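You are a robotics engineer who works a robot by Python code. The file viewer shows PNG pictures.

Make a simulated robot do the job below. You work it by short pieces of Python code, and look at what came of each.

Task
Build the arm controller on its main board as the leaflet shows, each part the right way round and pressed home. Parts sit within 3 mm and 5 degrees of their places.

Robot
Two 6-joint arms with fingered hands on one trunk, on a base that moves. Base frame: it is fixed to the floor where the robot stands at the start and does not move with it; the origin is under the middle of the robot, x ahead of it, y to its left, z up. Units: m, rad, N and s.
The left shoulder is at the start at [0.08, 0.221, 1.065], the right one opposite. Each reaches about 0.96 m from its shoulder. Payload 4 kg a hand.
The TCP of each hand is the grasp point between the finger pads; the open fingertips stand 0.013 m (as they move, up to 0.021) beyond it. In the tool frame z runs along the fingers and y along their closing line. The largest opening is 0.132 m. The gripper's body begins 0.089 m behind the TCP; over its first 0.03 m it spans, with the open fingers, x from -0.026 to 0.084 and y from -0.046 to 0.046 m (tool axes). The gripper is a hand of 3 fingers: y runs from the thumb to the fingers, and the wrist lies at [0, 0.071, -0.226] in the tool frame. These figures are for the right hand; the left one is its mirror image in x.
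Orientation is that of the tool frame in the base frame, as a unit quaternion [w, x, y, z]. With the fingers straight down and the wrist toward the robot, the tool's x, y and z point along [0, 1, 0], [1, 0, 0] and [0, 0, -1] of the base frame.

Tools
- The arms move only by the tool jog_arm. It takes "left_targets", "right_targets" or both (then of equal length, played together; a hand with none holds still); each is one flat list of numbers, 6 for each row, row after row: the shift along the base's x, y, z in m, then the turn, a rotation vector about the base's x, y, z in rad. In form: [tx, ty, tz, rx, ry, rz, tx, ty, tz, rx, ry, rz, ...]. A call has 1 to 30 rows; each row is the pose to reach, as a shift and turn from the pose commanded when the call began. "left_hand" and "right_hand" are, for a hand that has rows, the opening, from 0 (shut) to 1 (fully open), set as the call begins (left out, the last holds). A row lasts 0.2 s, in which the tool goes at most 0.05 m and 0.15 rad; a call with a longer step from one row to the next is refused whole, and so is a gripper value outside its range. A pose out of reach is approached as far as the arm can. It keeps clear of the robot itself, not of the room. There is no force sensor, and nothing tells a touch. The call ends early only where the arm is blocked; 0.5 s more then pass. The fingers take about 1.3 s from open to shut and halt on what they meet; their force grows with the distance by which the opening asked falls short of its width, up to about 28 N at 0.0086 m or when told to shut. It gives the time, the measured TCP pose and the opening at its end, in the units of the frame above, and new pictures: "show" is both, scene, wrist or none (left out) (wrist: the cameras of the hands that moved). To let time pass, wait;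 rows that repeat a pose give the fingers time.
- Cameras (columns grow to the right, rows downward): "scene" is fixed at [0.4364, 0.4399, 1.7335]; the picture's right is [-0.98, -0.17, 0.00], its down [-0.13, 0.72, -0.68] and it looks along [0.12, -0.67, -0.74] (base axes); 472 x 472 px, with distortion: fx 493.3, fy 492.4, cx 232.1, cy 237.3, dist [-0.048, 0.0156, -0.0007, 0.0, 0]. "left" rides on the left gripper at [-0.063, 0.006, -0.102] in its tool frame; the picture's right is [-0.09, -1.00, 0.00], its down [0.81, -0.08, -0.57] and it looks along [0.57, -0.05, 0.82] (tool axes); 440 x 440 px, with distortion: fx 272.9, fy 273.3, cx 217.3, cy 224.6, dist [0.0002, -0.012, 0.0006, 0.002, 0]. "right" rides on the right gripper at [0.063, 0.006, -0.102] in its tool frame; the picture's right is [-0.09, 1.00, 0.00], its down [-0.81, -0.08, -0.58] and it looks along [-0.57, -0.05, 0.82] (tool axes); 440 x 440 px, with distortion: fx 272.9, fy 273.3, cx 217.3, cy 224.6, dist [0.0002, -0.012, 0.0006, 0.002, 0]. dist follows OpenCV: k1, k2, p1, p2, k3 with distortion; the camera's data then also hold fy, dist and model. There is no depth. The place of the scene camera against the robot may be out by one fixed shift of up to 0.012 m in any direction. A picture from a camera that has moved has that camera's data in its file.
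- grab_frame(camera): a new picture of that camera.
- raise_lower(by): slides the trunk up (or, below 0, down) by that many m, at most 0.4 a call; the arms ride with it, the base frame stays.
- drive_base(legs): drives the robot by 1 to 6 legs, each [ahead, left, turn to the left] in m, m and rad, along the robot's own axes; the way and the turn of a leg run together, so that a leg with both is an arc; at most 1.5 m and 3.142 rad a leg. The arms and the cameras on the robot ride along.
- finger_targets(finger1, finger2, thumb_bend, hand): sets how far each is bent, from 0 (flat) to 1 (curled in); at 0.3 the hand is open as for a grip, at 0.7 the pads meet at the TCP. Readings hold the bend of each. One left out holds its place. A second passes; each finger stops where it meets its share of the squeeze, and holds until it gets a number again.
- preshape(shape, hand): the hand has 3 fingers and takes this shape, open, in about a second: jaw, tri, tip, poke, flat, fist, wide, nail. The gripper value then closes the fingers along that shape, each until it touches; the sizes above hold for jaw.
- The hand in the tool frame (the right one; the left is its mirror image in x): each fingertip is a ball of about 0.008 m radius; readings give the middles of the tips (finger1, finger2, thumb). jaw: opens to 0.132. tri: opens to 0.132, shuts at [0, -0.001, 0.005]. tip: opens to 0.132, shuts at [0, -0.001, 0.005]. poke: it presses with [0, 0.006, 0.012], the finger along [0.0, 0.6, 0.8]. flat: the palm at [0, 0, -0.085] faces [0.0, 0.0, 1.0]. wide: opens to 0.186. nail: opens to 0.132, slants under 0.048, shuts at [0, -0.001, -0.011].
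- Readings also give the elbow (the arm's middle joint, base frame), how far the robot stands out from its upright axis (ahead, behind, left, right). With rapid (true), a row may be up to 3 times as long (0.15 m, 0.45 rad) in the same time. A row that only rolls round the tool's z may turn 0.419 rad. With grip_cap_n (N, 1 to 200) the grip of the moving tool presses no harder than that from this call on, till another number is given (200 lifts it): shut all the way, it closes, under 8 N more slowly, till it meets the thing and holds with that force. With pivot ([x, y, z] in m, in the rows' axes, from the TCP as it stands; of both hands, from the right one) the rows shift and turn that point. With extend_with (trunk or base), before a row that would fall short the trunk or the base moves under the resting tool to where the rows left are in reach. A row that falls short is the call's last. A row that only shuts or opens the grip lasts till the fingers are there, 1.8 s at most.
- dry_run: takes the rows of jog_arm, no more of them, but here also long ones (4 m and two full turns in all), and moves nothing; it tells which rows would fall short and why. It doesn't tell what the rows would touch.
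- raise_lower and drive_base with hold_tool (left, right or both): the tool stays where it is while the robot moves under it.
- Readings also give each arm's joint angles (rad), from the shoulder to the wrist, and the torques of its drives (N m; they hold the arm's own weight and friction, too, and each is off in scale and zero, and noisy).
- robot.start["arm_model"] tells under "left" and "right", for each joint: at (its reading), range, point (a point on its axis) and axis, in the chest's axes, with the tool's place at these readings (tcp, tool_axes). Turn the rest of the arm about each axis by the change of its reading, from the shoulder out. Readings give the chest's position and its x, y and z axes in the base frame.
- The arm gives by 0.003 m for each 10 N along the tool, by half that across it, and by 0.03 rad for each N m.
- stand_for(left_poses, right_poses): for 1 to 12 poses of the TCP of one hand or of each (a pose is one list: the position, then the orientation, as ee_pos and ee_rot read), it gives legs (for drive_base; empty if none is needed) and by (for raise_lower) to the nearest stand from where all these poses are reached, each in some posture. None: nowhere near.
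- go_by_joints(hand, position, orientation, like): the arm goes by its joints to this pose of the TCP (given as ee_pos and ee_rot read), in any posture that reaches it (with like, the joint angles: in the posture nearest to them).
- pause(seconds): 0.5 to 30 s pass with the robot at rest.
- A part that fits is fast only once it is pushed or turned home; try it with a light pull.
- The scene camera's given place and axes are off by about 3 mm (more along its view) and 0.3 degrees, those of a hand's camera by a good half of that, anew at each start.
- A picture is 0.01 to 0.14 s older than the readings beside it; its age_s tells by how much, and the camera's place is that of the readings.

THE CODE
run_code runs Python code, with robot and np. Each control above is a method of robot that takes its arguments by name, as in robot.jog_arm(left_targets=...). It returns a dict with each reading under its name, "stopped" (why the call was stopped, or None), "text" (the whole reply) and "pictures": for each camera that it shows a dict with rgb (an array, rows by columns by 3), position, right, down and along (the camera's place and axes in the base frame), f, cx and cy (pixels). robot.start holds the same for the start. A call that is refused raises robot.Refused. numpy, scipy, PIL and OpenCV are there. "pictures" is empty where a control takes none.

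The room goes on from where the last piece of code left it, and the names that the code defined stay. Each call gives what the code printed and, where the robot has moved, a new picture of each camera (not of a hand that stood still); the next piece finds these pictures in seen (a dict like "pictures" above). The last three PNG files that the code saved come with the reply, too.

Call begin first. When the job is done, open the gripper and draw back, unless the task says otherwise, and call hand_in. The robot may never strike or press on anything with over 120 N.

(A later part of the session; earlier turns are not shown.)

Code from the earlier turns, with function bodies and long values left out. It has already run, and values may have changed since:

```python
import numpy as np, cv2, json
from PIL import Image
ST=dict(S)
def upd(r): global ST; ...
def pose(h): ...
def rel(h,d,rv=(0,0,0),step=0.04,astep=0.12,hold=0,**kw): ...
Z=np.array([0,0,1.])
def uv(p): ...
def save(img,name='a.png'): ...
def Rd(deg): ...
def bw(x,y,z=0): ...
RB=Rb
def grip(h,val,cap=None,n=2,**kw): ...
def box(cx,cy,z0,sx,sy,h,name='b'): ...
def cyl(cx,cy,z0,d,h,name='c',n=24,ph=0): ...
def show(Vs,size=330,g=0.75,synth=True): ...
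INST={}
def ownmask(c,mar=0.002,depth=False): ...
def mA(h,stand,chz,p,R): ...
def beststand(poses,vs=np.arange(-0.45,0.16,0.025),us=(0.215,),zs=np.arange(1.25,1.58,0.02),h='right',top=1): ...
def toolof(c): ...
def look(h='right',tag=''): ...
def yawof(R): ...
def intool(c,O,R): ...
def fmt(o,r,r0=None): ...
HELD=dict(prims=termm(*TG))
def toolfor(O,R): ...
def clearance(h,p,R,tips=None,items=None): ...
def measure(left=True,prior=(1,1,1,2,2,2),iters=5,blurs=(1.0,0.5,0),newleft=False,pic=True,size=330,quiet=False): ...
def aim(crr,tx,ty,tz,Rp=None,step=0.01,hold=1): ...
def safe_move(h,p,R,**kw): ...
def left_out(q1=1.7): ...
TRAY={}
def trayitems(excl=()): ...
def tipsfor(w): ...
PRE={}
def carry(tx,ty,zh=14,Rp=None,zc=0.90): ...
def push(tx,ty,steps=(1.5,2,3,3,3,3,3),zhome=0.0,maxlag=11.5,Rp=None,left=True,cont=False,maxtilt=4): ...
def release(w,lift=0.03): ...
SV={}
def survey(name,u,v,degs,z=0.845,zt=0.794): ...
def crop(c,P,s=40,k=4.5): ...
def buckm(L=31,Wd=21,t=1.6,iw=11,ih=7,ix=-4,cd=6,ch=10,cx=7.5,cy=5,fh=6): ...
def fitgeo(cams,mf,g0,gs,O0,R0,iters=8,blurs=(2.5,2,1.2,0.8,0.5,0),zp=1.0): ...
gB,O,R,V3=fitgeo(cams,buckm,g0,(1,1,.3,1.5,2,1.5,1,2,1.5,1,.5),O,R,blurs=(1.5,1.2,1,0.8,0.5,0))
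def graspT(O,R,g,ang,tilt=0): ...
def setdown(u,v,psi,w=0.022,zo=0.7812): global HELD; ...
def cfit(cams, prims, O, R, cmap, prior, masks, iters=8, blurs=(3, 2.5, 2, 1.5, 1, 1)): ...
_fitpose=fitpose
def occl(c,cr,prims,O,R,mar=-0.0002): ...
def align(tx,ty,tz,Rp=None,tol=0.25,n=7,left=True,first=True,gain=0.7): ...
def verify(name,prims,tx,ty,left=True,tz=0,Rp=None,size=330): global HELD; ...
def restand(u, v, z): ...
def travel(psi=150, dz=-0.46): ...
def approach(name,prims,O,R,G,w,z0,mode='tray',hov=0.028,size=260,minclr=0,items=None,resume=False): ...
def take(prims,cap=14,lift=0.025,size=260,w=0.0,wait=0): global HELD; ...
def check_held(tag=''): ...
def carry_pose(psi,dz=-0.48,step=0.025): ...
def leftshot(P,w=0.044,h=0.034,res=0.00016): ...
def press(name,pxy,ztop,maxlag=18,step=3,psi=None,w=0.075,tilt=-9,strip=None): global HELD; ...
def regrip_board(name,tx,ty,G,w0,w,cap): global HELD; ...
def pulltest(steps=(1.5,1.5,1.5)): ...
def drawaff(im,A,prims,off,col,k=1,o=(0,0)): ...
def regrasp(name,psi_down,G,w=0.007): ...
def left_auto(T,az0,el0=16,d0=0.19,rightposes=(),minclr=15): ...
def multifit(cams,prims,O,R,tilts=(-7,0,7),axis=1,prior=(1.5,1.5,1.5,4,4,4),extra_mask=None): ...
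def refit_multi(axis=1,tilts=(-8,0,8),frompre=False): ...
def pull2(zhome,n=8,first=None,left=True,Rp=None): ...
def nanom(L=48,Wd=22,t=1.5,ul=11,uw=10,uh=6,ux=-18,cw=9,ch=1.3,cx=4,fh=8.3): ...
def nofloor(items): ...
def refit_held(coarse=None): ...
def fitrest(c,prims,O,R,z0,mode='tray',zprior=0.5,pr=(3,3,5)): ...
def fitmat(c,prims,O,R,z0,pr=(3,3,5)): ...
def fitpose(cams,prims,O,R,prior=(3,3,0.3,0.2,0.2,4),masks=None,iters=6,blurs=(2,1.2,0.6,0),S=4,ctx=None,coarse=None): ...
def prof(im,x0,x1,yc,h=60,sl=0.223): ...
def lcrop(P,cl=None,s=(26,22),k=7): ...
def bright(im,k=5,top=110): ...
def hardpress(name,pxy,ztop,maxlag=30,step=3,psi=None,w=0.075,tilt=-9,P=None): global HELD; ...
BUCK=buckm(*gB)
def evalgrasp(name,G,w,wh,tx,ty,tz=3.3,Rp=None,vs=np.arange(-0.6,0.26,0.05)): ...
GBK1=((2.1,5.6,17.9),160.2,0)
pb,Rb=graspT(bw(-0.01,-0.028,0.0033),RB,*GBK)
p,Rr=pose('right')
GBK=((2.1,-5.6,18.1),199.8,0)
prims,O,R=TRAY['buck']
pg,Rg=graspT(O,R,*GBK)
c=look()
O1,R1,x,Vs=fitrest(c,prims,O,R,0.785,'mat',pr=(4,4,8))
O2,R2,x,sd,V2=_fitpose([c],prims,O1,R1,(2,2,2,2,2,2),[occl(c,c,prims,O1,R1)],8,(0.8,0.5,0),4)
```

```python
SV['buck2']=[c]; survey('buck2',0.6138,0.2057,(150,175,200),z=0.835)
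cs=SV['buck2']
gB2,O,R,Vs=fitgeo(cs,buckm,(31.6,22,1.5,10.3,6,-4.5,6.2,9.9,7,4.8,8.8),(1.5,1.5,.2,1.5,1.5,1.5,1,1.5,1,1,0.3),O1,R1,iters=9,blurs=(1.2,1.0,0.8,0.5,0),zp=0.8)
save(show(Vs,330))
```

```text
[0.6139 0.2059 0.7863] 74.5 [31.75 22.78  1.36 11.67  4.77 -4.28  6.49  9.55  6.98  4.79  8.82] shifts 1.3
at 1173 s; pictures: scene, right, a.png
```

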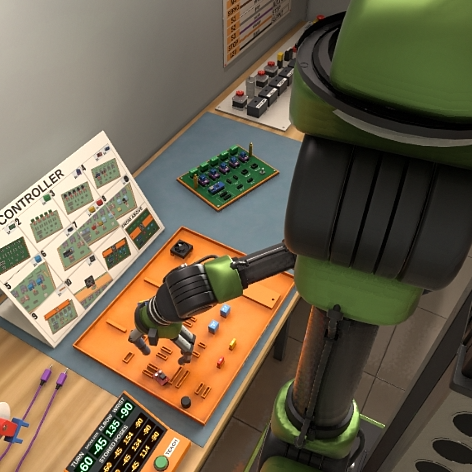

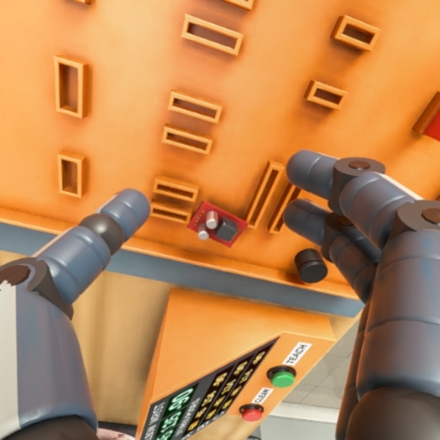

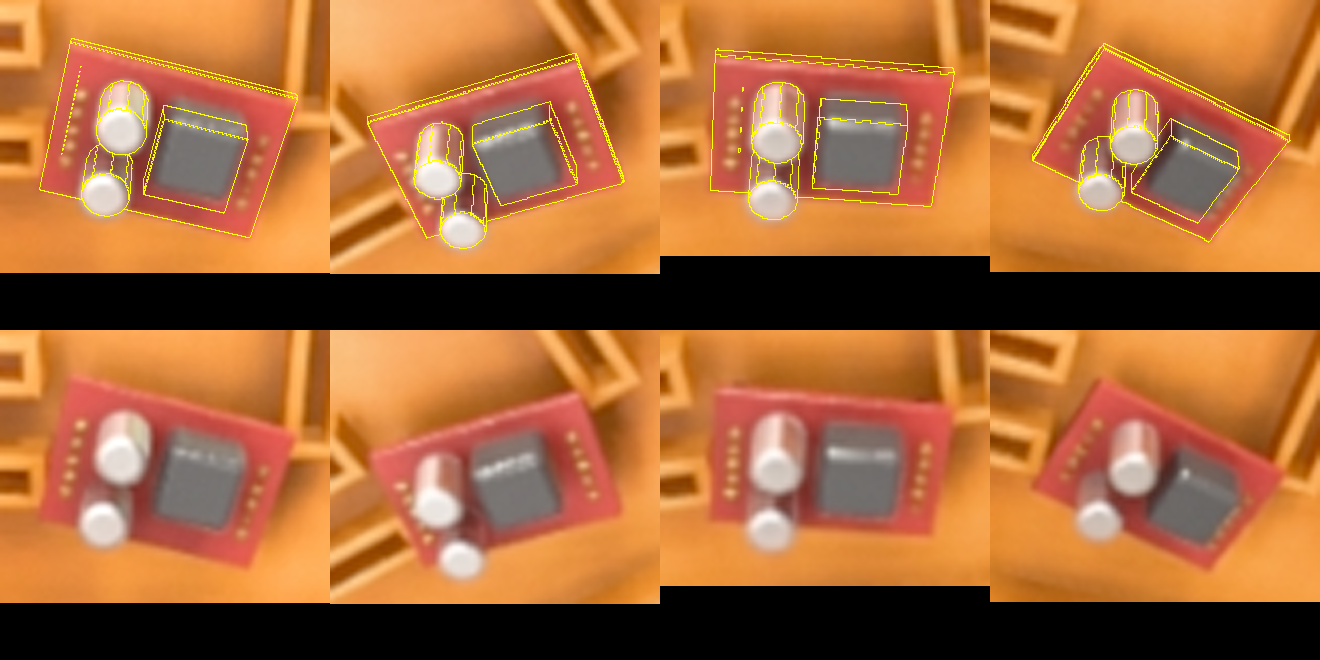

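```python
gB=(31.7,22.1,1.5,11,6.6,-4.5,6.4,9.7,7,4.8,8.8); BUCK=buckm(*gB); TRAY['buck']=(BUCK,O,R); prims=BUCK
GBK=((2.0,-5.6,17.5),199.8,0)
e=approach('buck',prims,O,R,GBK,0.024,0.7856,'edge',items=nofloor(trayitems(['buck'])),size=330,minclr=-0.3)
```

```text
hover shift [-0.3  0.  -0. ] 2.5 fine [-0.3  0.1 -0.   0.   0.   2.5]
clr (1.1, 'tray:hC', 3)
grasp err (tool) [-0.77 -1.03  3.32] at [0.6133 0.206  0.7855] 74.8 fine [-0.2  0.7 -0.1  0.   0.  -0.5]
grasp err (tool) [ 0.89 -0.39  0.32] at [0.6136 0.2059 0.7855] 75.5 fine [ 0.3 -0.2 -0.1  0.   0.   0.8]
at 1178 s; pictures: scene, right, a.png
```

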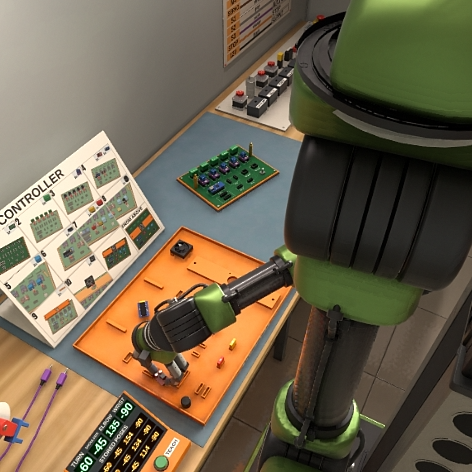

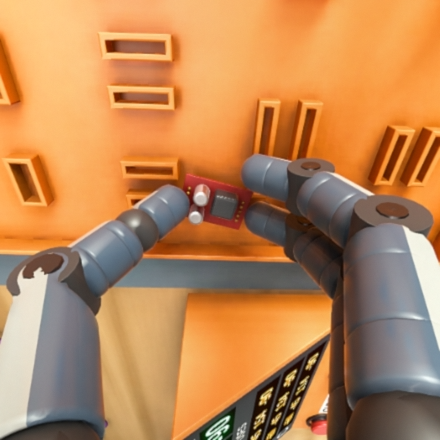

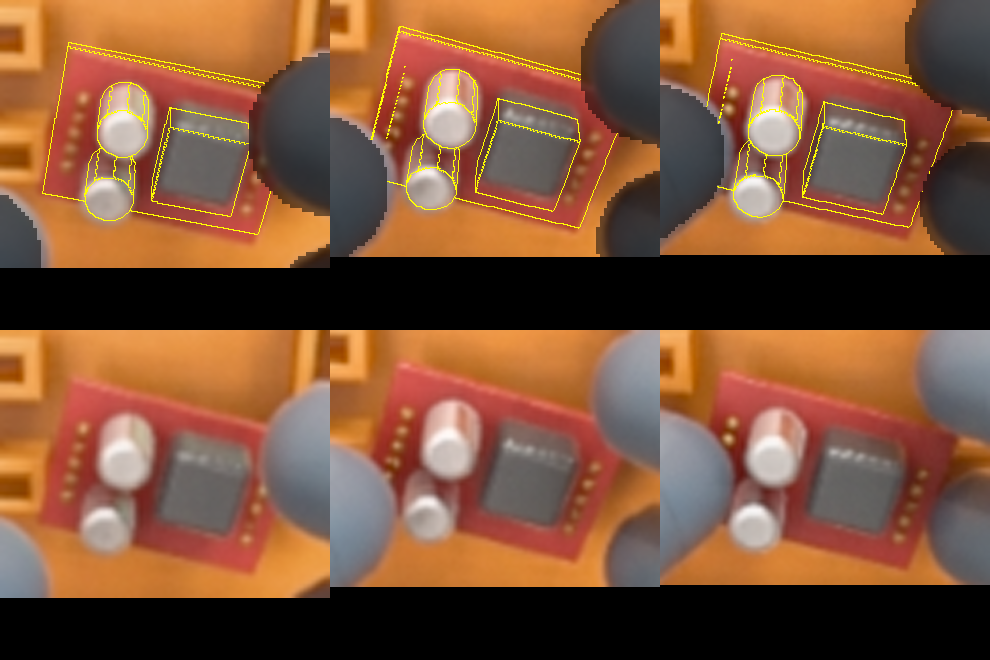

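```python
take(prims,cap=10,lift=0.008,w=0.0125,wait=2,size=330)
```

```text
w 0.0187 0.0173 tips [[0.0119, 0.0099, 0.0033], [-0.0123, 0.0188, 0.0056], [0.0004, -0.014, 0.003]] before o [-5.14 -0.47 22.3 ] after o [-4.87 -0.4  22.98] rot [ 3.68  3.52 -2.55]
after wait [-0.3 -0.4  0.2 -1.9 -0.2 -0.8] 0.0173 [[0.0119, 0.0099, 0.0033], [-0.0123, 0.0188, 0.0056], [0.0003, -0.0139, 0.0024]]
at 1183 s; pictures: scene, right, a.png
```

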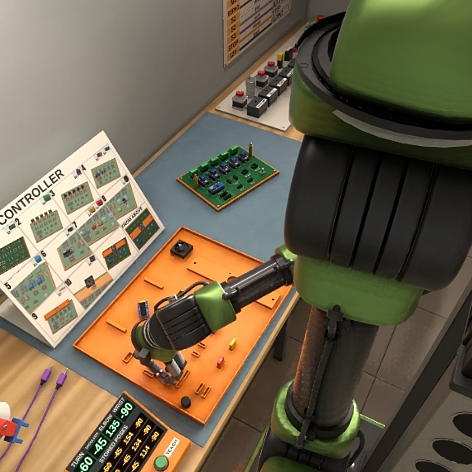

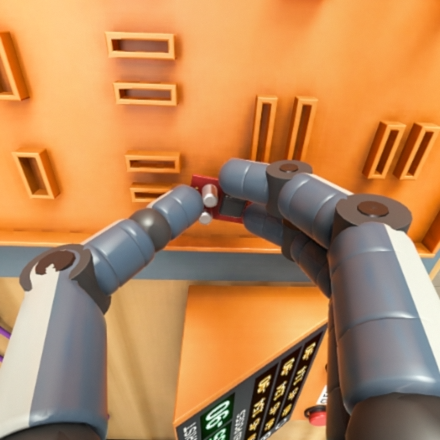

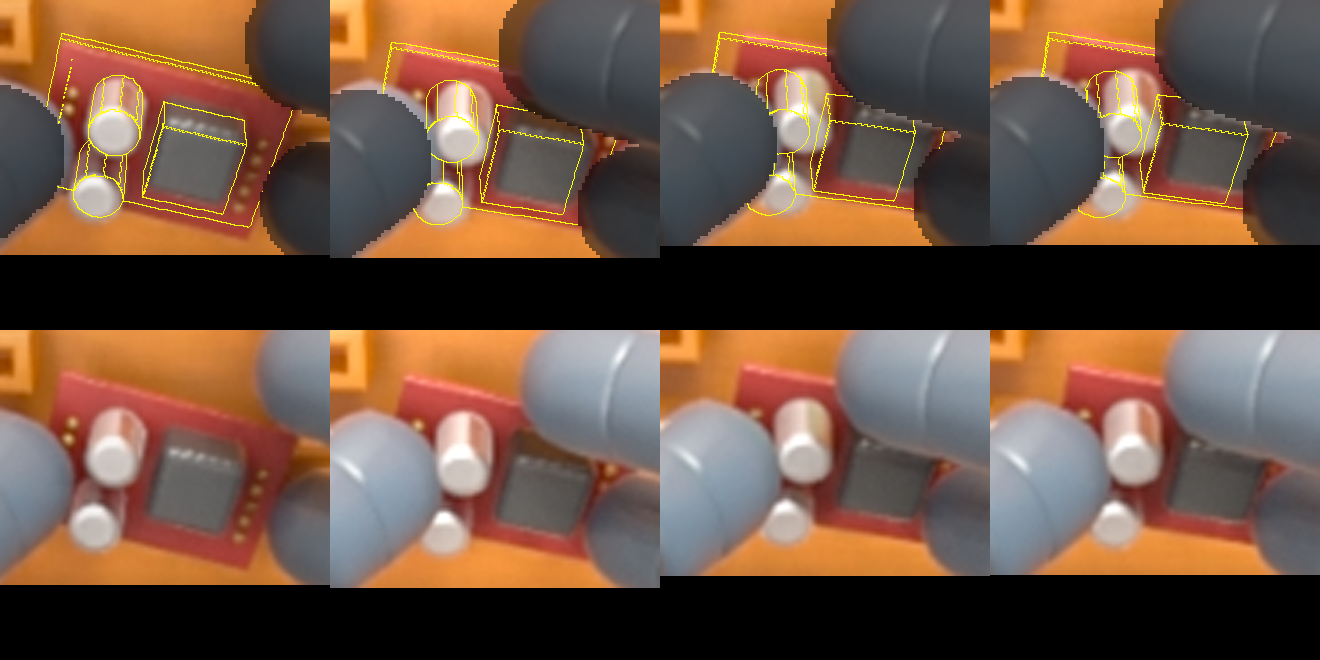

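```python
HELD['o']=HELD['o']+np.array([0,0.002,0]); HELD['r']=PRE['r']
rel('right',[0,0,0.09],step=0.012); carry_pose(160,dz=-0.55)
restand(0.215,-0.275,1.5)
x,Vs=refit_held(); print(np.round(x,1),fmt(HELD['o'],HELD['r'],PRE['r']),ST['right_grip_width']); save(show(Vs,330))
```

```text
base (array([ 0.2141, -0.2682]), -0.326)
[ 0.3  1.  -0.4 -1.   0.4  0.9] o [-5.39  2.13 23.25] rot [ 0.37  1.12 -0.83] 0.0169
at 1190 s; pictures: scene, right, left, a.png
```

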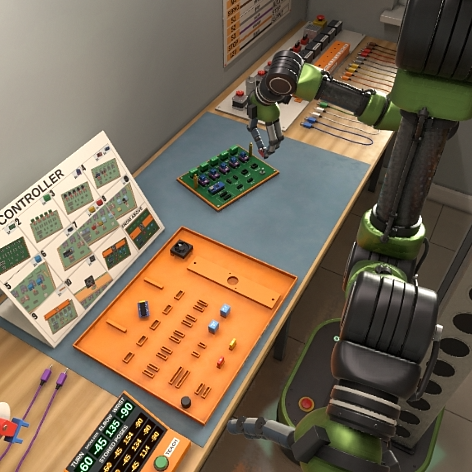

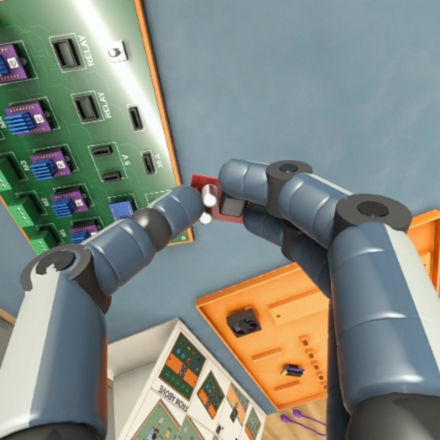

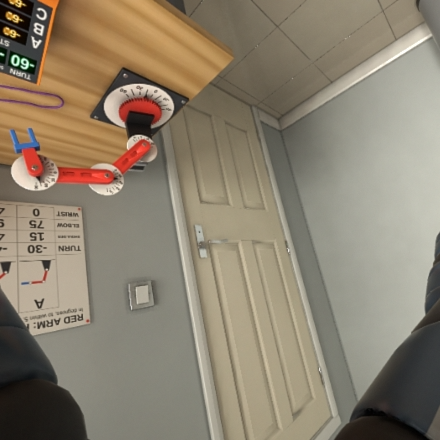

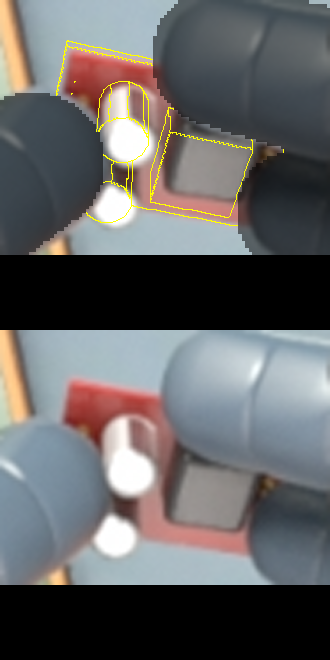

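```python
setdown(0.62,-0.255,112,w=0.026,zo=0.7816)
grip('right',0.06/0.132,n=2)
SV['buck3']=[]; survey('buck3',0.62,-0.255,(105,135,165,198),z=0.832,zt=0.792)
cs=SV['buck3']; prims,O,R=TRAY['buck']
O1,R1,xc,_=cfit(cs,prims,np.r_[O[:2],0.783],R,{'red':['pcb']},(4,4,0.3,.2,.2,8),[ownmask(c,0.0012) for c in cs],iters=8); print(uv(O1),yawof(R1))
def buckm2(L=31.7,Wd=22.1,t=1.5,iw=10.5,ih=6.6,ix=-4.5,cd=6.4,ch=10,cx=7,cy=4.8,fh=8.8,iy=0,iwy=10.5,cyo=0):
    z=7.5+t
    return [box(0,0,7.5,L,Wd,t,'pcb'),box(ix,iy,z,iw,iwy,ih,'ind'),cyl(cx,cyo+cy,z,cd,ch,'c1',16),cyl(cx,cyo-cy,z,cd,ch,'c2',16),box(13,0,7.5-fh,2.1,11.6,fh,'f1'),box(-13,0,7.5-fh,2.1,11.6,fh,'f2')]
gB3,O,R,Vs=fitgeo(cs,buckm2,(31.7,22.1,1.5,10.3,6.6,-4.7,6.4,10,7,4.8,8.8,0,10.3,0),(1.5,1.5,.15,1,1.5,1.5,1,1.5,1,1,0.3,0.7,1,0.7),O1,R1,iters=10,blurs=(1.5,1.2,1.0,0.8,0.5,0),zp=0.8)
save(show(Vs,330))
```

```text
setdown [np.float64(6.2), np.float64(4.5), np.float64(2.2), np.float64(2.1)]
[ 0.6199 -0.2548  0.7824] 7.283053703731904
[ 0.6202 -0.2548  0.7822] 5.8 [31.98 22.08  1.44 10.53  7.9  -4.01  6.34  9.13  6.89  4.95  8.87 -2.69  9.99  0.15] shifts 0.7
at 1205 s; pictures: scene, right, a.png
```

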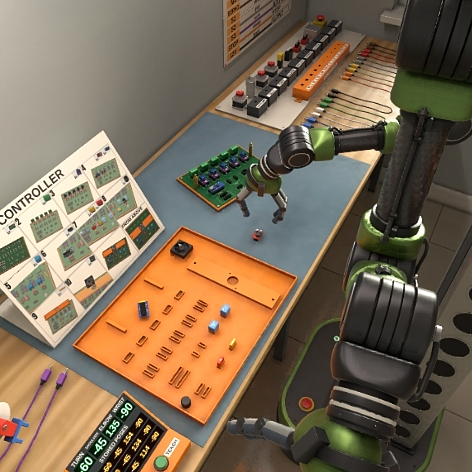

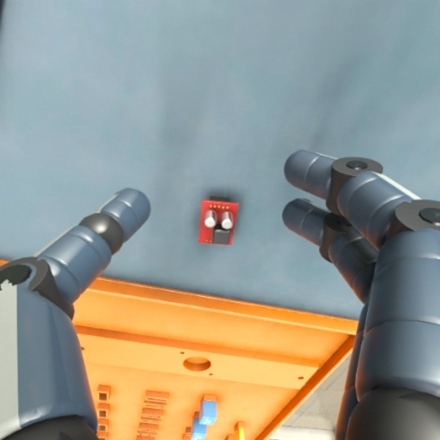

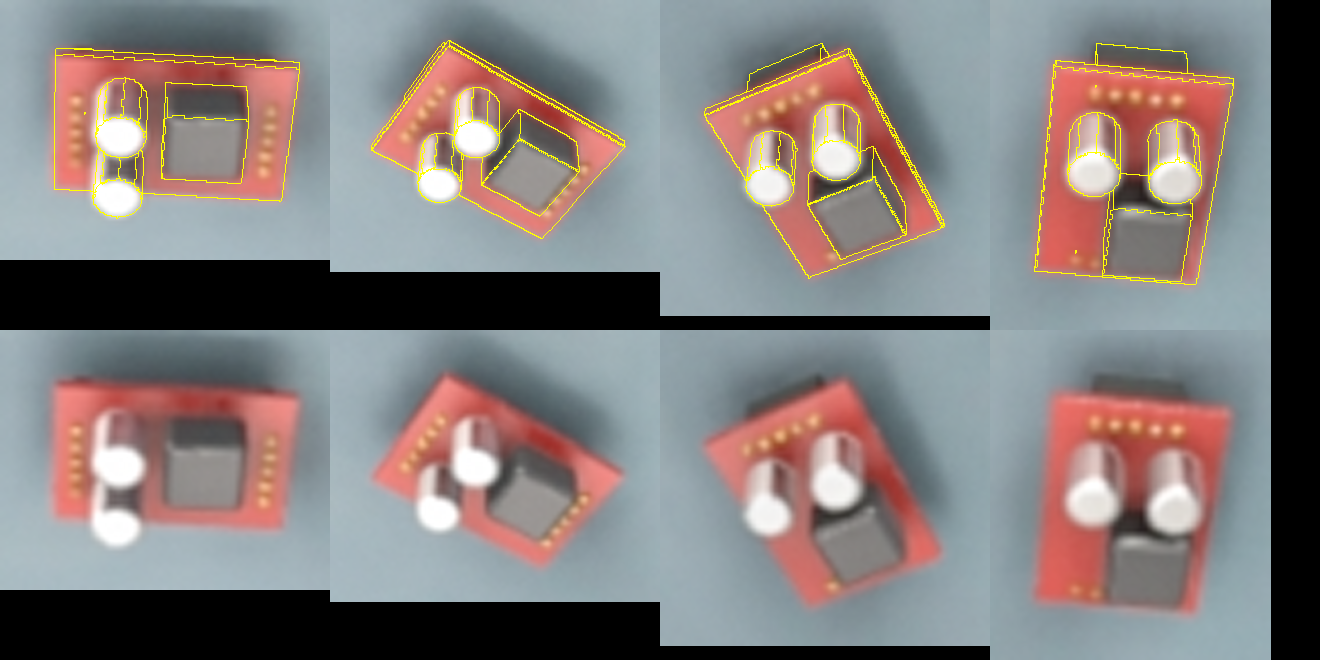

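```python
BUCK=buckm2(*gB3); prims=BUCK; TRAY['buck']=(BUCK,O,R)
e=approach('buck',prims,O,R,((0,0,9.6),-90,0),0.029,0.7826,'edge',items=nofloor(trayitems(['buck'])),size=330)
assert np.abs(e).max()<1.3
r=rel('right',[0,0,-0.001],step=0.002,hold=2)
c=look(); O,R,x,Vs=fitrest(c,prims,*TRAY['buck'][1:],0.7826,'edge'); PRE['o'],PRE['r']=intool(c,O,R); PRE['Vs']=Vs
take(prims,cap=10,lift=0.006,w=0.017,wait=2,size=330)
```

```text
hover shift [ 0.2 -1.1 -0. ] 0.0 fine [-0.2 -1.1 -0.   0.   0.   0. ]
clr (63.2, 'tray:wall', 5)
grasp err (tool) [ 0.52 -0.26  3.6 ] at [ 0.6196 -0.2558  0.7824] 5.9 fine [-0.2 -0.3 -0.2  0.   0.   0.4]
grasp err (tool) [ 0.32 -0.07 -0.33] at [ 0.6203 -0.2554  0.7824] 5.6 fine [ 0.8  0.1 -0.2  0.   0.  -0.3]
w 0.0202 0.0197 tips [[0.0118, 0.0165, 0.005], [-0.0121, 0.0169, 0.0057], [0.0003, -0.0171, 0.0033]] before o [ 0.11  0.24 13.35] after o [-0.61  0.63 14.53] rot [ 2.55 -0.62  0.52]
after wait [ 0.  -0.4  0.1 -0.2  1.  -0.6] 0.0196 [[0.0118, 0.0165, 0.005], [-0.0121, 0.0169, 0.0057], [0.0001, -0.0183, 0.0044]]
at 1215 s; pictures: scene, right, a.png
```

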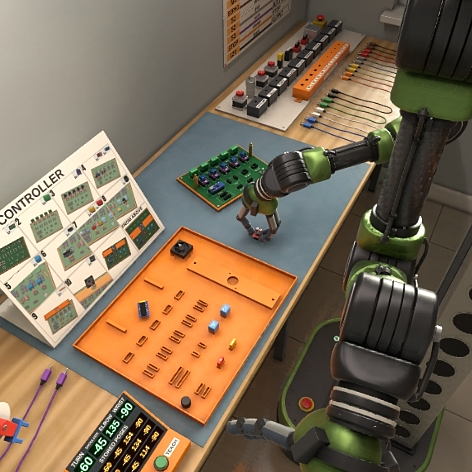

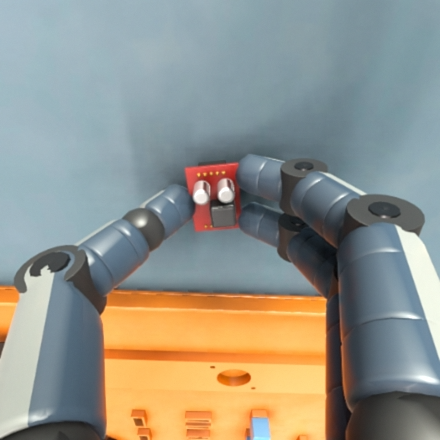

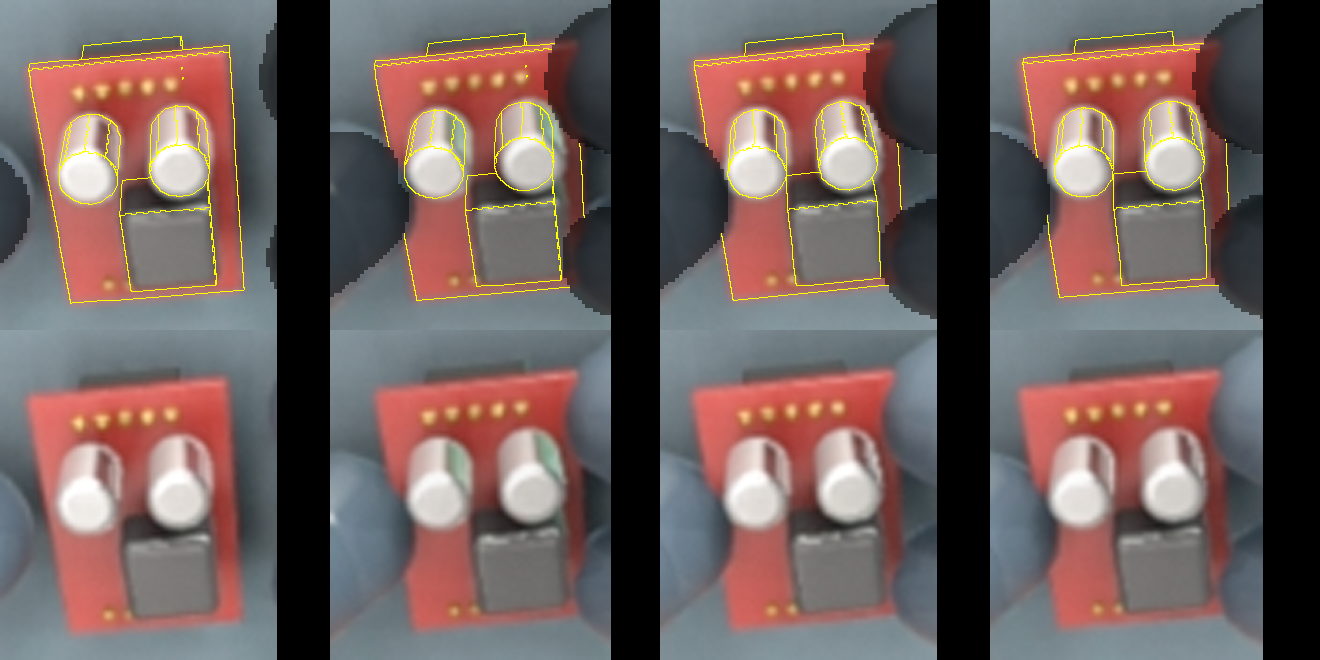

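```python
rel('right',[0,0,0.05],step=0.01); p,Rr=pose('right'); safe_move('right',np.r_[p[:2],0.97],Rd(165),step=0.02,astep=0.08)
restand(0.215,-0.275,1.42); x,Vs=refit_held(); print(np.round(x,1))
carry(-10,-28,zh=17)
pz,Rz=toolfor(bw(-0.01,-0.028,0.003),RB)
left_auto(bw(-0.01,-0.028,0.012),42,22,0.2,rightposes=[(pz,Rz)])
crr,O,R=measure(True,prior=(1.5,1.5,1.5,3,3,3),iters=8,blurs=(1.5,1.0,0.7,0.5,0),newleft=True,size=420)
```

```text
[ 0.  -0.  -0.2 -0.6  0.4 -0.1]
right clr at home (-0.5, 'fix:pcb', 14) margin 0.48
left view 42 22 0.2
left clr (19.2, 'fix:p-1', 14) [np.float64(47.4), np.float64(51.9)]
part [-10.18 -27.45  18.04] [ 0.32  2.27 -0.67] tcp [ -9.46 -26.67  31.89] slip [ 0.2  0.3  0.8  1.8 -1.4 -0.4] ncc [0.9  0.84] w 0.0199
at 1232 s; pictures: scene, right, left, a.png
```

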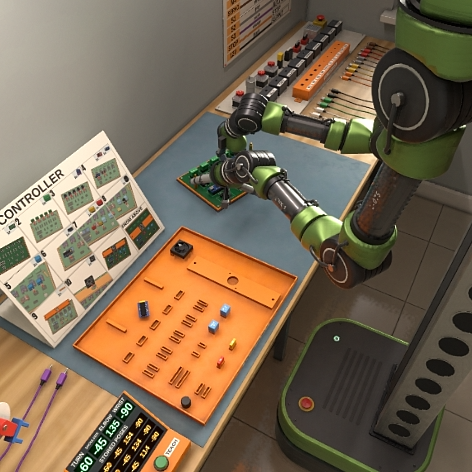

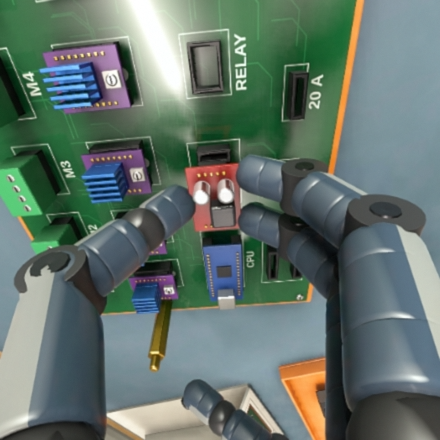

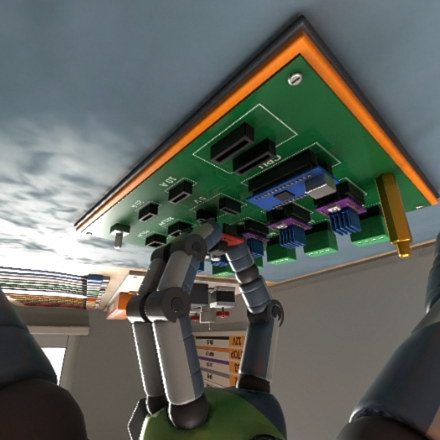

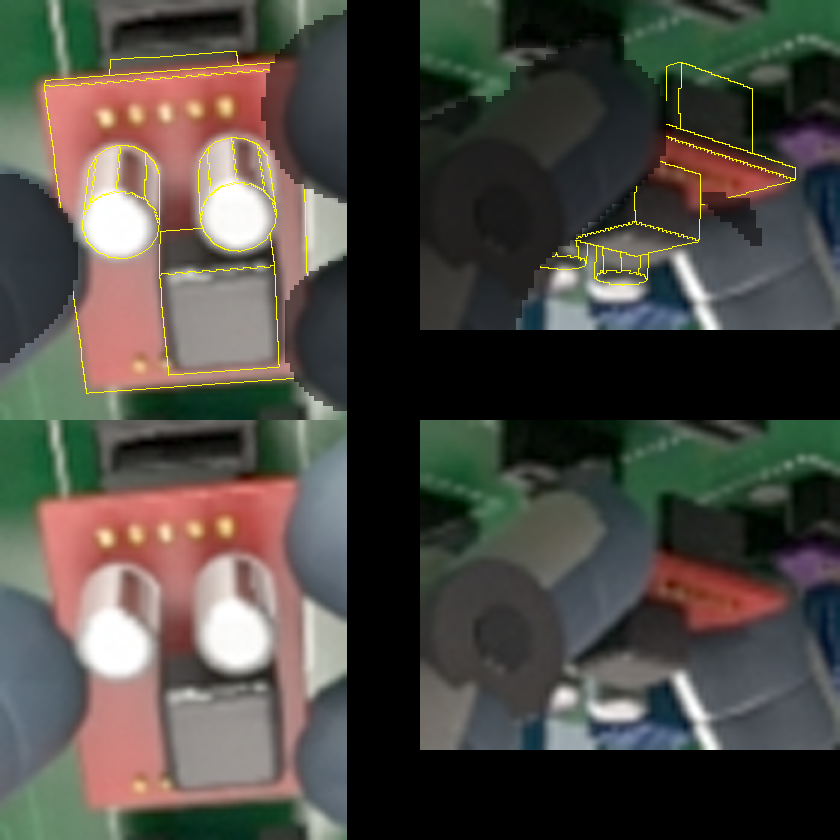

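```python
for k in range(2): crr,O,R=measure(True,prior=(2,2,2.5,3,3,3),iters=8,blurs=(1.5,1.2,1.0,0.7,0.5,0),size=420)
```

```text
part [ -9.82 -27.5   18.59] [ 0.07  1.94 -0.43] tcp [ -9.46 -26.67  31.89] slip [-0.3 -0.3  0.5 -0.1  0.4  0.2] ncc [0.9  0.84] w 0.0199
part [ -9.29 -27.63  19.27] [-0.03  1.59 -0.4 ] tcp [ -9.46 -26.67  31.89] slip [-0.4 -0.3  0.7 -0.2  0.3  0. ] ncc [0.9  0.84] w 0.0199
at 1232 s; pictures: a.png
```

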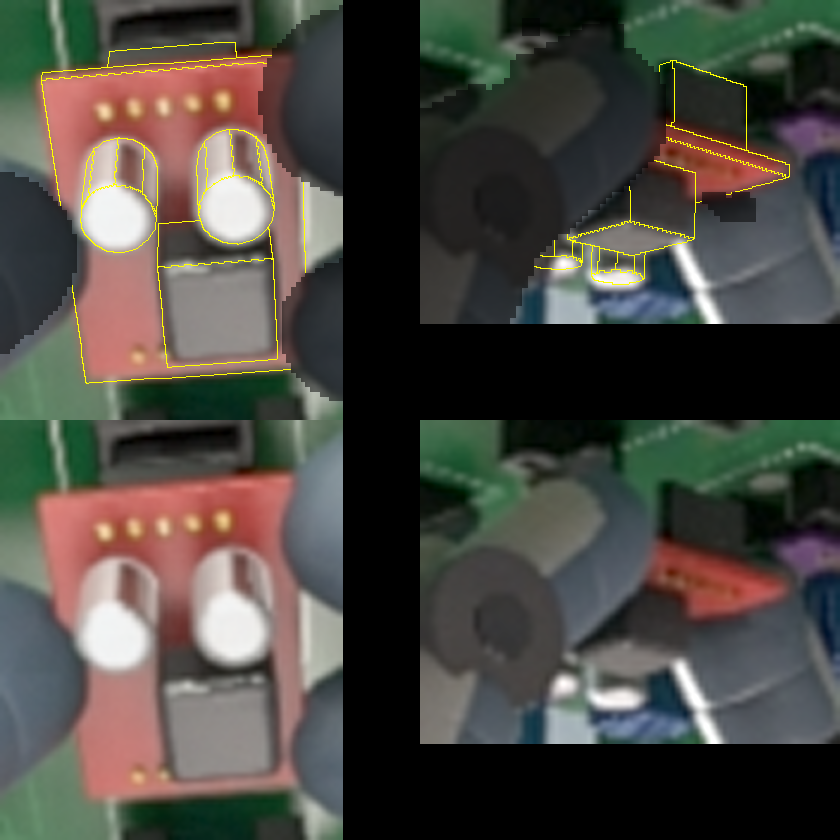

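```python
crr,O,R=measure(True,prior=(2,2,2.5,3,3,3),iters=8,blurs=(1.0,0.7,0.5,0),size=420)
ok=align(-10,-28,11.5,first=False,n=6); print(ok)
if ok: print(push(-10,-28,steps=(1.8,1.5,1.5,1.5),zhome=3.3,maxlag=3.0))
```

```text
part [ -9.17 -27.68  19.42] [-0.08  1.54 -0.32] tcp [ -9.46 -26.67  31.89] slip [-0.1 -0.1  0.2 -0.   0.1  0.1] ncc [0.9  0.84] w 0.0199
part [ -9.19 -27.69  19.4 ] [-0.16  1.57 -0.42] tcp [ -9.46 -26.67  31.89] slip [-0.   0.  -0.   0.1  0.  -0.1] ncc [0.9  0.84] w 0.0199
part [-10.15 -27.36  12.19] [0.41 1.29 0.22] tcp [-10.64 -26.36  24.28] slip [ 0.1  0.1  0.4  0.6 -1.1  0.1] ncc [0.9  0.71] w 0.0208
part [ -9.42 -28.43  11.9 ] [0.54 0.04 0.32] tcp [-10.2  -27.4   23.96] slip [-0.  -0.   0.  -0.1 -0.2  0.1] ncc [0.9  0.83] w 0.0208
part [-10.28 -28.17  11.07] [0.8  0.03 0.32] tcp [-11.11 -27.17  23.08] slip [ 0.  -0.1  0.  -0.2 -0.2 -0. ] ncc [0.89 0.83] w 0.0208
part [ -9.83 -27.55  11.73] [ 0.08 -0.   -0.28] tcp [-10.65 -26.4   23.72] slip [ 0.  -0.   0.  -0.1 -0.2 -0.1] ncc [0.89 0.83] w 0.0208
part [ -9.83 -27.73  11.91] [ 0.17 -0.49  0.09] tcp [-10.75 -26.6   23.86] slip [-0.  -0.1  0.  -0.4  0.2  0.4] ncc [0.89 0.83] w 0.0204
True
  push part [ -9.73 -28.24  10.7 ] [ 0.6 -1.1  0.3] tcp z 22.7 lag 0.6 w 0.0204 tq 9.56 5.77
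  push part [-10.35 -28.45   8.49] [ 0.4 -1.4  0.7] tcp z 20.4 lag -0.1 w 0.0207 tq 10.38 5.62
  push part [-10.35 -28.25   8.21] [ 0.3 -1.3  0.8] tcp z 19.9 lag 0.9 w 0.0207 tq 10.19 5.44
  push part [-10.06 -27.79   6.67] [ 0.3 -2.3  0.1] tcp z 18.4 lag 0.9 w 0.0207 tq 9.63 5.84
False
at 1240 s; pictures: scene, right, a.png
```

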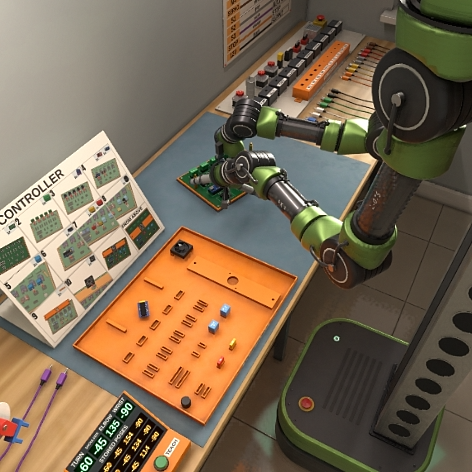

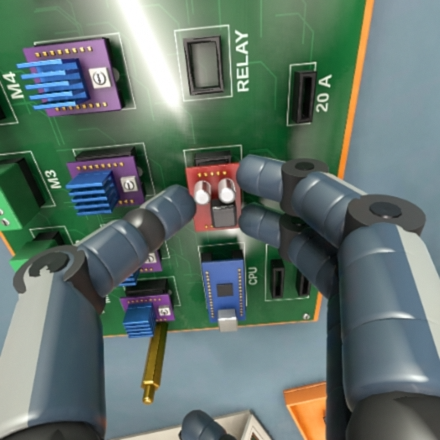

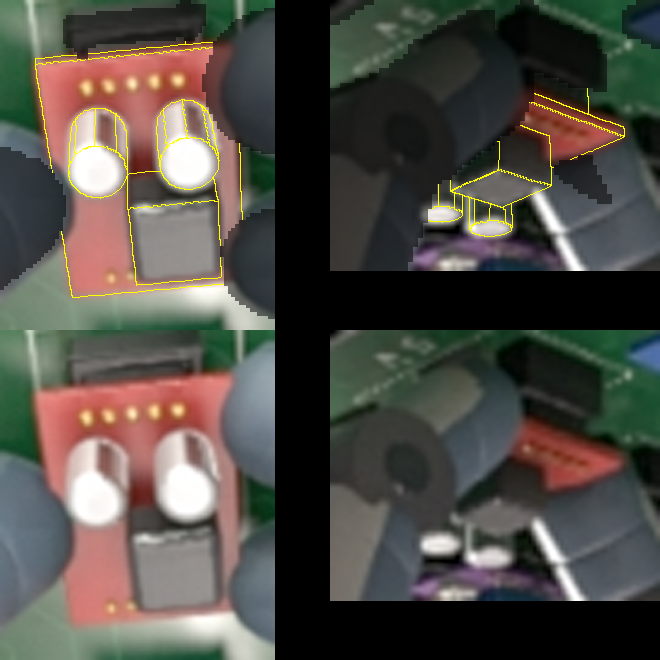

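```python
print(push(-10,-28,steps=(1.4,),zhome=3.3,maxlag=3.0,cont=True))
release(0.025); b,a=verify('buck',BUCK,-10,-28,tz=3.6,size=420)
```

```text
push part [ -9.91 -27.69   4.71] [ 0.2 -2.2 -0.4] tcp z 16.4 lag 0.3 w 0.0207 tq 10.67 5.61
False
buck seat [ -9.26 -28.1    4.27] [-1.31 -3.3  -1.84] ncc [0.87 0.82]
at 1243 s; pictures: scene, right, a.png
```

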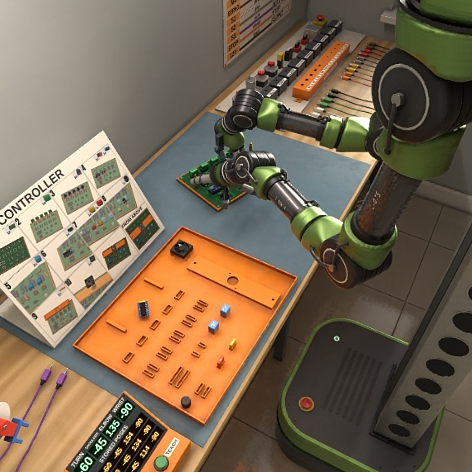

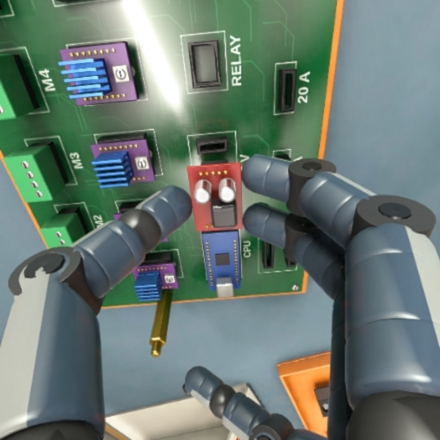

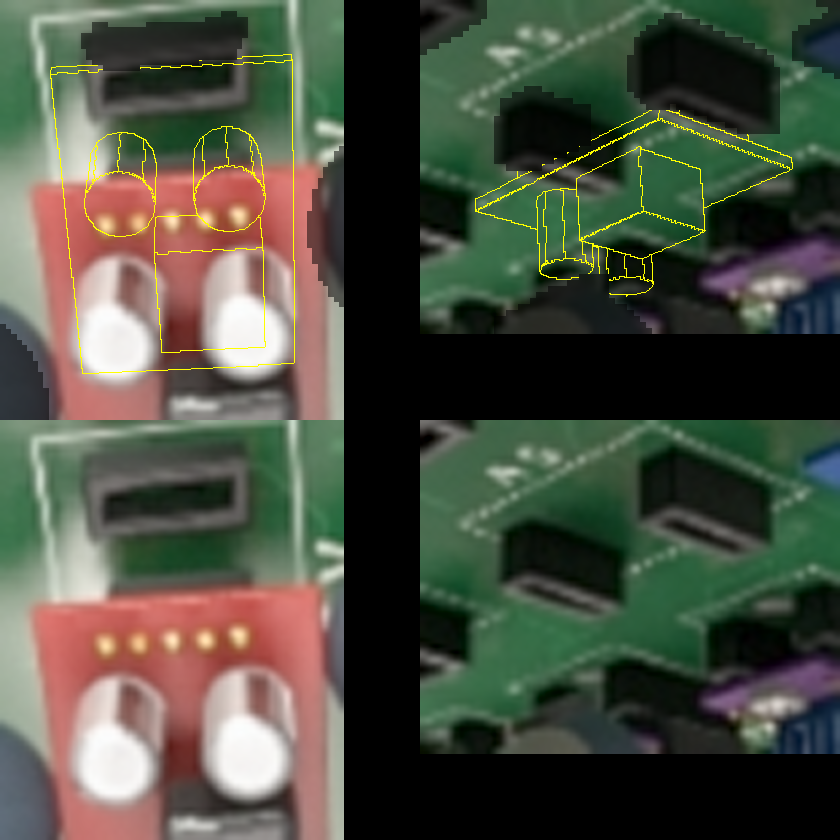

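```python
print(ST['right_grip_width'],ST['right_fingertips'],[ (k,ST[k]) for k in ST if 'bend' in k and 'right' in k])
INST.pop('buck',None)
c=look(); cl0=look('left')
r=grip('right',0.017/0.132,cap=10,n=5); print(r['right_grip_width'],r['right_fingertips'])
HELD=dict(prims=BUCK,name='buck',o=np.array([-0.0005,0.001,0.0125]),r=PRE['r'])
x,Vs=refit_held(); x,Vs=refit_held(); print(fmt(HELD['o'],HELD['r'],PRE['r']))
for k in range(2): crr,O,R=measure(True,prior=(2,2,2.5,3,3,3),iters=8,blurs=(1.5,1.2,1.0,0.7,0.5,0),size=420)
Image.fromarray(np.hstack([crop(c,O+Z*0.008,s=55,k=4),crop(cl0,O+Z*0.008,s=35,k=6.286)[::-1,::-1][:440]])).save('b.png')
```

```text
0.0259 [[0.0118, 0.0193, 0.0035], [-0.0119, 0.0194, 0.0037], [-0.0006, -0.0195, 0.0024]] [('right_bend', [0.63, 0.64, 0.63])]
0.0207 [[0.0117, 0.0179, 0.0053], [-0.0121, 0.0182, 0.0048], [-0.0009, -0.0166, 0.0024]]
o [-1.58  2.1  14.55] rot [-1.41 -2.71 -0.34]
part [-11.7  -29.23  31.88] [-2.81  1.35  0.2 ] tcp [-11.32 -26.57  46.05] slip [-0.3 -0.5  0.3  0.1 -1.3 -1.1] ncc [0.89 0.83] w 0.0207
part [-10.89 -28.77  32.59] [-0.19  0.22  0.16] tcp [-11.32 -26.57  46.05] slip [-0.1 -0.9  0.7 -2.5 -1.4 -0.1] ncc [0.89 0.83] w 0.0207
at 1245 s; pictures: scene, right, a.png, b.png
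```

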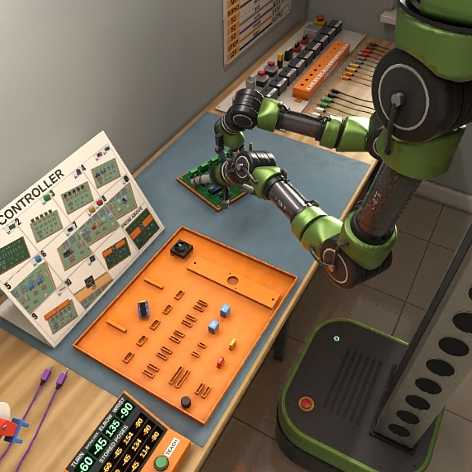

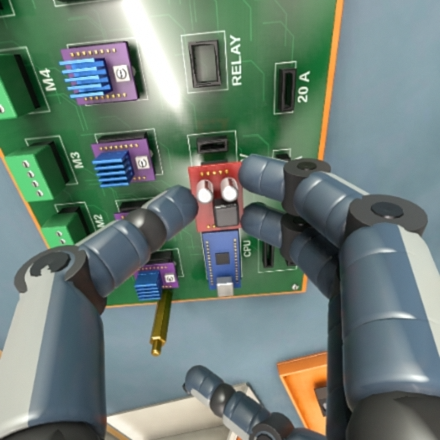

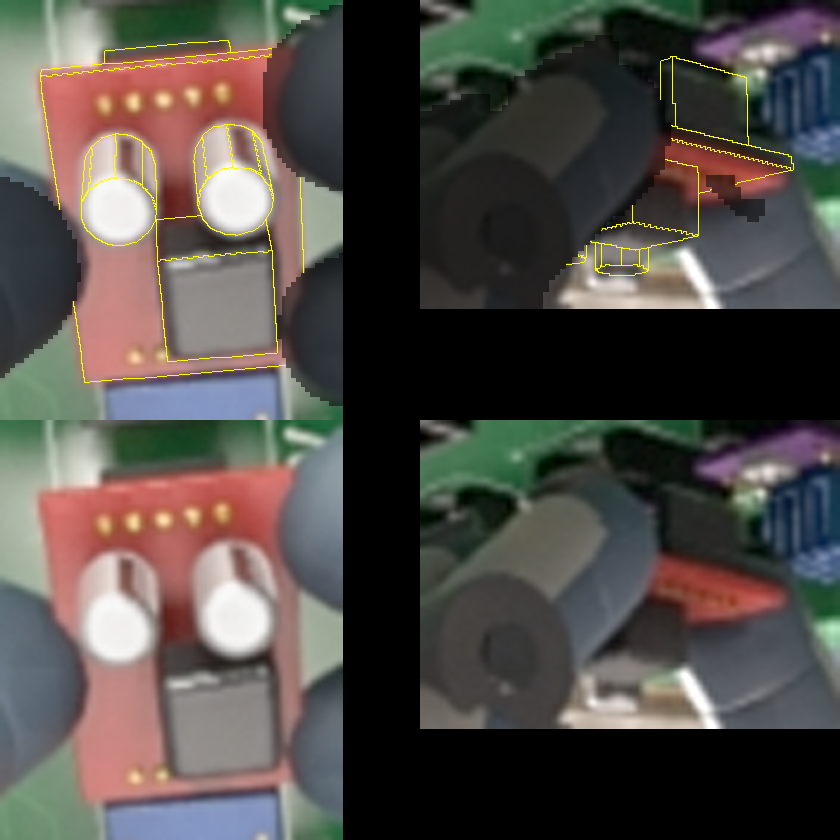

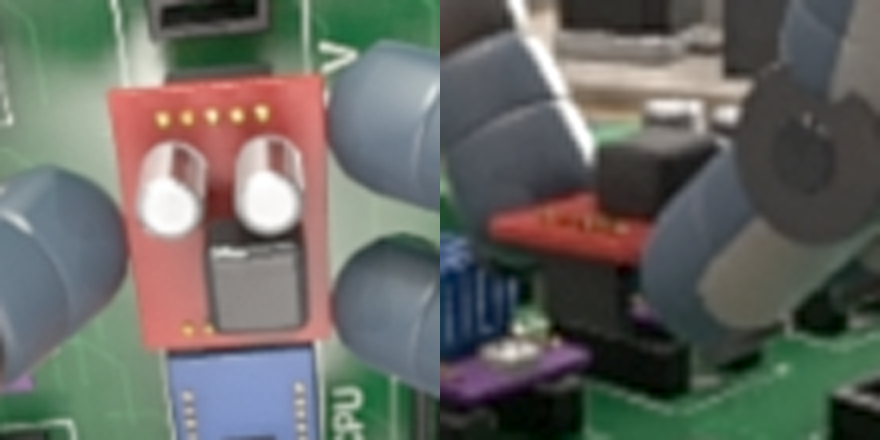

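```python
crr,O,R=measure(True,prior=(2,2,2.5,3,3,3),iters=8,blurs=(1.5,1.2,1.0,0.7,0.5,0),size=420)
aim(crr,-10,-28,15,None,step=0.008,hold=3)
for k in range(2): crr,O,R=measure(True,prior=(2,2,2.5,3,3,3),iters=8,blurs=(1.2,1.0,0.7,0.5,0),size=420)
ok=align(-10,-28,11.5,first=False,n=6); print(ok)
if ok: print(push(-10,-28,steps=(1.8,1.5,1.5,1.5),zhome=3.3,maxlag=3.0))
```

```text
part [-10.85 -28.55  32.68] [ 1.    0.34 -0.13] tcp [-11.32 -26.57  46.05] slip [ 0.1 -0.2  0.1 -0.6 -1.  -0.3] ncc [0.89 0.83] w 0.0207
part [-10.16 -28.6   15.56] [0.05 0.62 0.09] tcp [-10.89 -26.42  28.3 ] slip [-0.1 -0.2  0.6  0.4 -0.2 -0.3] ncc [0.9  0.84] w 0.0207
part [ -9.57 -28.58  16.42] [0.25 0.08 0.26] tcp [-10.89 -26.42  28.3 ] slip [-0.3 -0.5  0.9 -0.6  0.2  0.2] ncc [0.9  0.84] w 0.0207
part [ -9.48 -28.59  16.55] [ 0.32 -0.05  0.38] tcp [-10.89 -26.42  28.3 ] slip [-0.1 -0.1  0.1 -0.1  0.   0.1] ncc [0.9  0.84] w 0.0207
part [-10.63 -27.48  11.25] [0.26 0.13 0.61] tcp [-11.99 -25.26  23.01] slip [-0.   0.1 -0.   0.2  0.   0.2] ncc [0.9  0.84] w 0.0207
part [ -9.06 -27.9   11.38] [ 0.63 -0.44  0.65] tcp [-10.57 -25.77  23.2 ] slip [-0.  -0.2 -0.1 -0.7  0.   0. ] ncc [0.9  0.83] w 0.0207
part [ -9.92 -27.78  11.67] [ 0.44 -0.28  0.79] tcp [-11.42 -25.6   23.39] slip [-0.   0.   0.1  0.3  0.1  0.1] ncc [0.9  0.84] w 0.0207
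True
  push part [ -9.83 -27.71  10.41] [ 0.5 -1.   0.8] tcp z 22.3 lag 0.7 w 0.0206 tq 9.77 6.05
  push part [ -9.83 -28.25   8.79] [ 0.2 -1.5  0.4] tcp z 20.6 lag 0.5 w 0.0206 tq 10.16 6.19
  push part [-10.05 -27.92   7.95] [-0.4 -1.6  0.6] tcp z 19.8 lag 1.2 w 0.0206 tq 10.68 5.32
  push part [ -9.92 -27.88   6.34] [-0.2 -1.9  0.4] tcp z 18.1 lag 1.0 w 0.0206 tq 9.37 5.66
False
at 1252 s; pictures: scene, right, a.png
```

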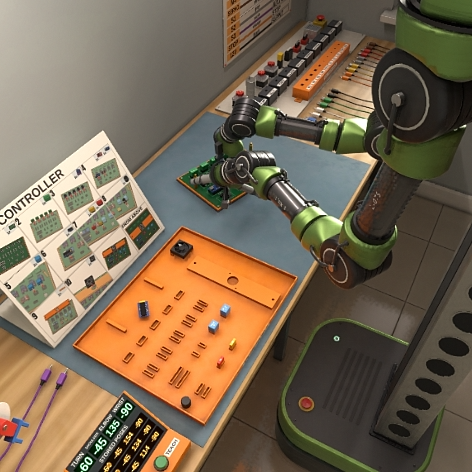

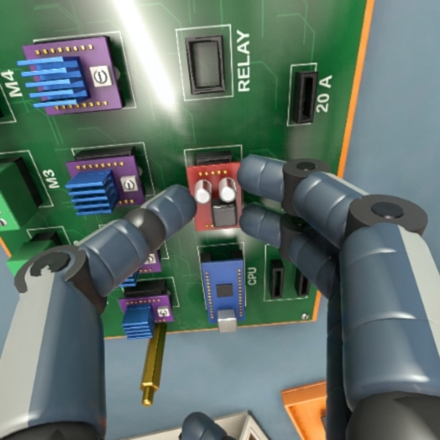

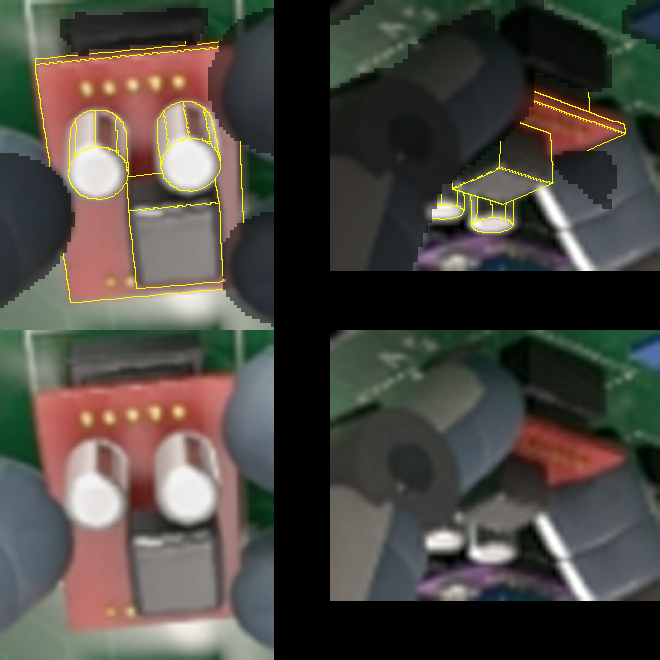

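```python
p,Rr=toolof(HELD['cams'][0])
for w,s in ((0.025,0),(0.029,0),(0.029,-0.002),(0.031,-0.003)): print(w,s,clearance('right',p+RB@np.array([0,s,0]),Rr,tips=tipsfor(w)))
```

```text
0.025 0 (-0.8, 'D3:pcb', 10)
0.029 0 (-2.3, 'D3:pcb', 10)
0.029 -0.002 (-0.8, 'D3:pcb', 10)
0.031 -0.003 (-0.8, 'D3:pcb', 10)
at 1252 s; pictures: none, as the robot has not moved
```

```python
print(ST['right_bend'])
r=upd(robot.finger_targets(finger1=0.6,finger2=0.6,hand='right')); print(r['right_fingertips'],r['right_bend'])
crr,O,R=measure(True,prior=(1,1,2.5,2,2,2),iters=8,blurs=(1.5,1.2,1.0,0.7,0.5,0),size=420)
```

```text
[0.65, 0.65, 0.64]
[[0.0117, 0.0235, 0.0048], [-0.0117, 0.0227, 0.0054], [0.0001, -0.0179, 0.0042]] [0.61, 0.61, 0.64]
part [ -9.98 -28.45   5.06] [-0.62 -1.83  0.36] tcp [-12.09 -26.02  17.44] slip [-0.7  0.4 -0.6  0.3  0.2 -0.1] ncc [0.85 0.88] w 0.0284
at 1253 s; pictures: scene, right, a.png
```

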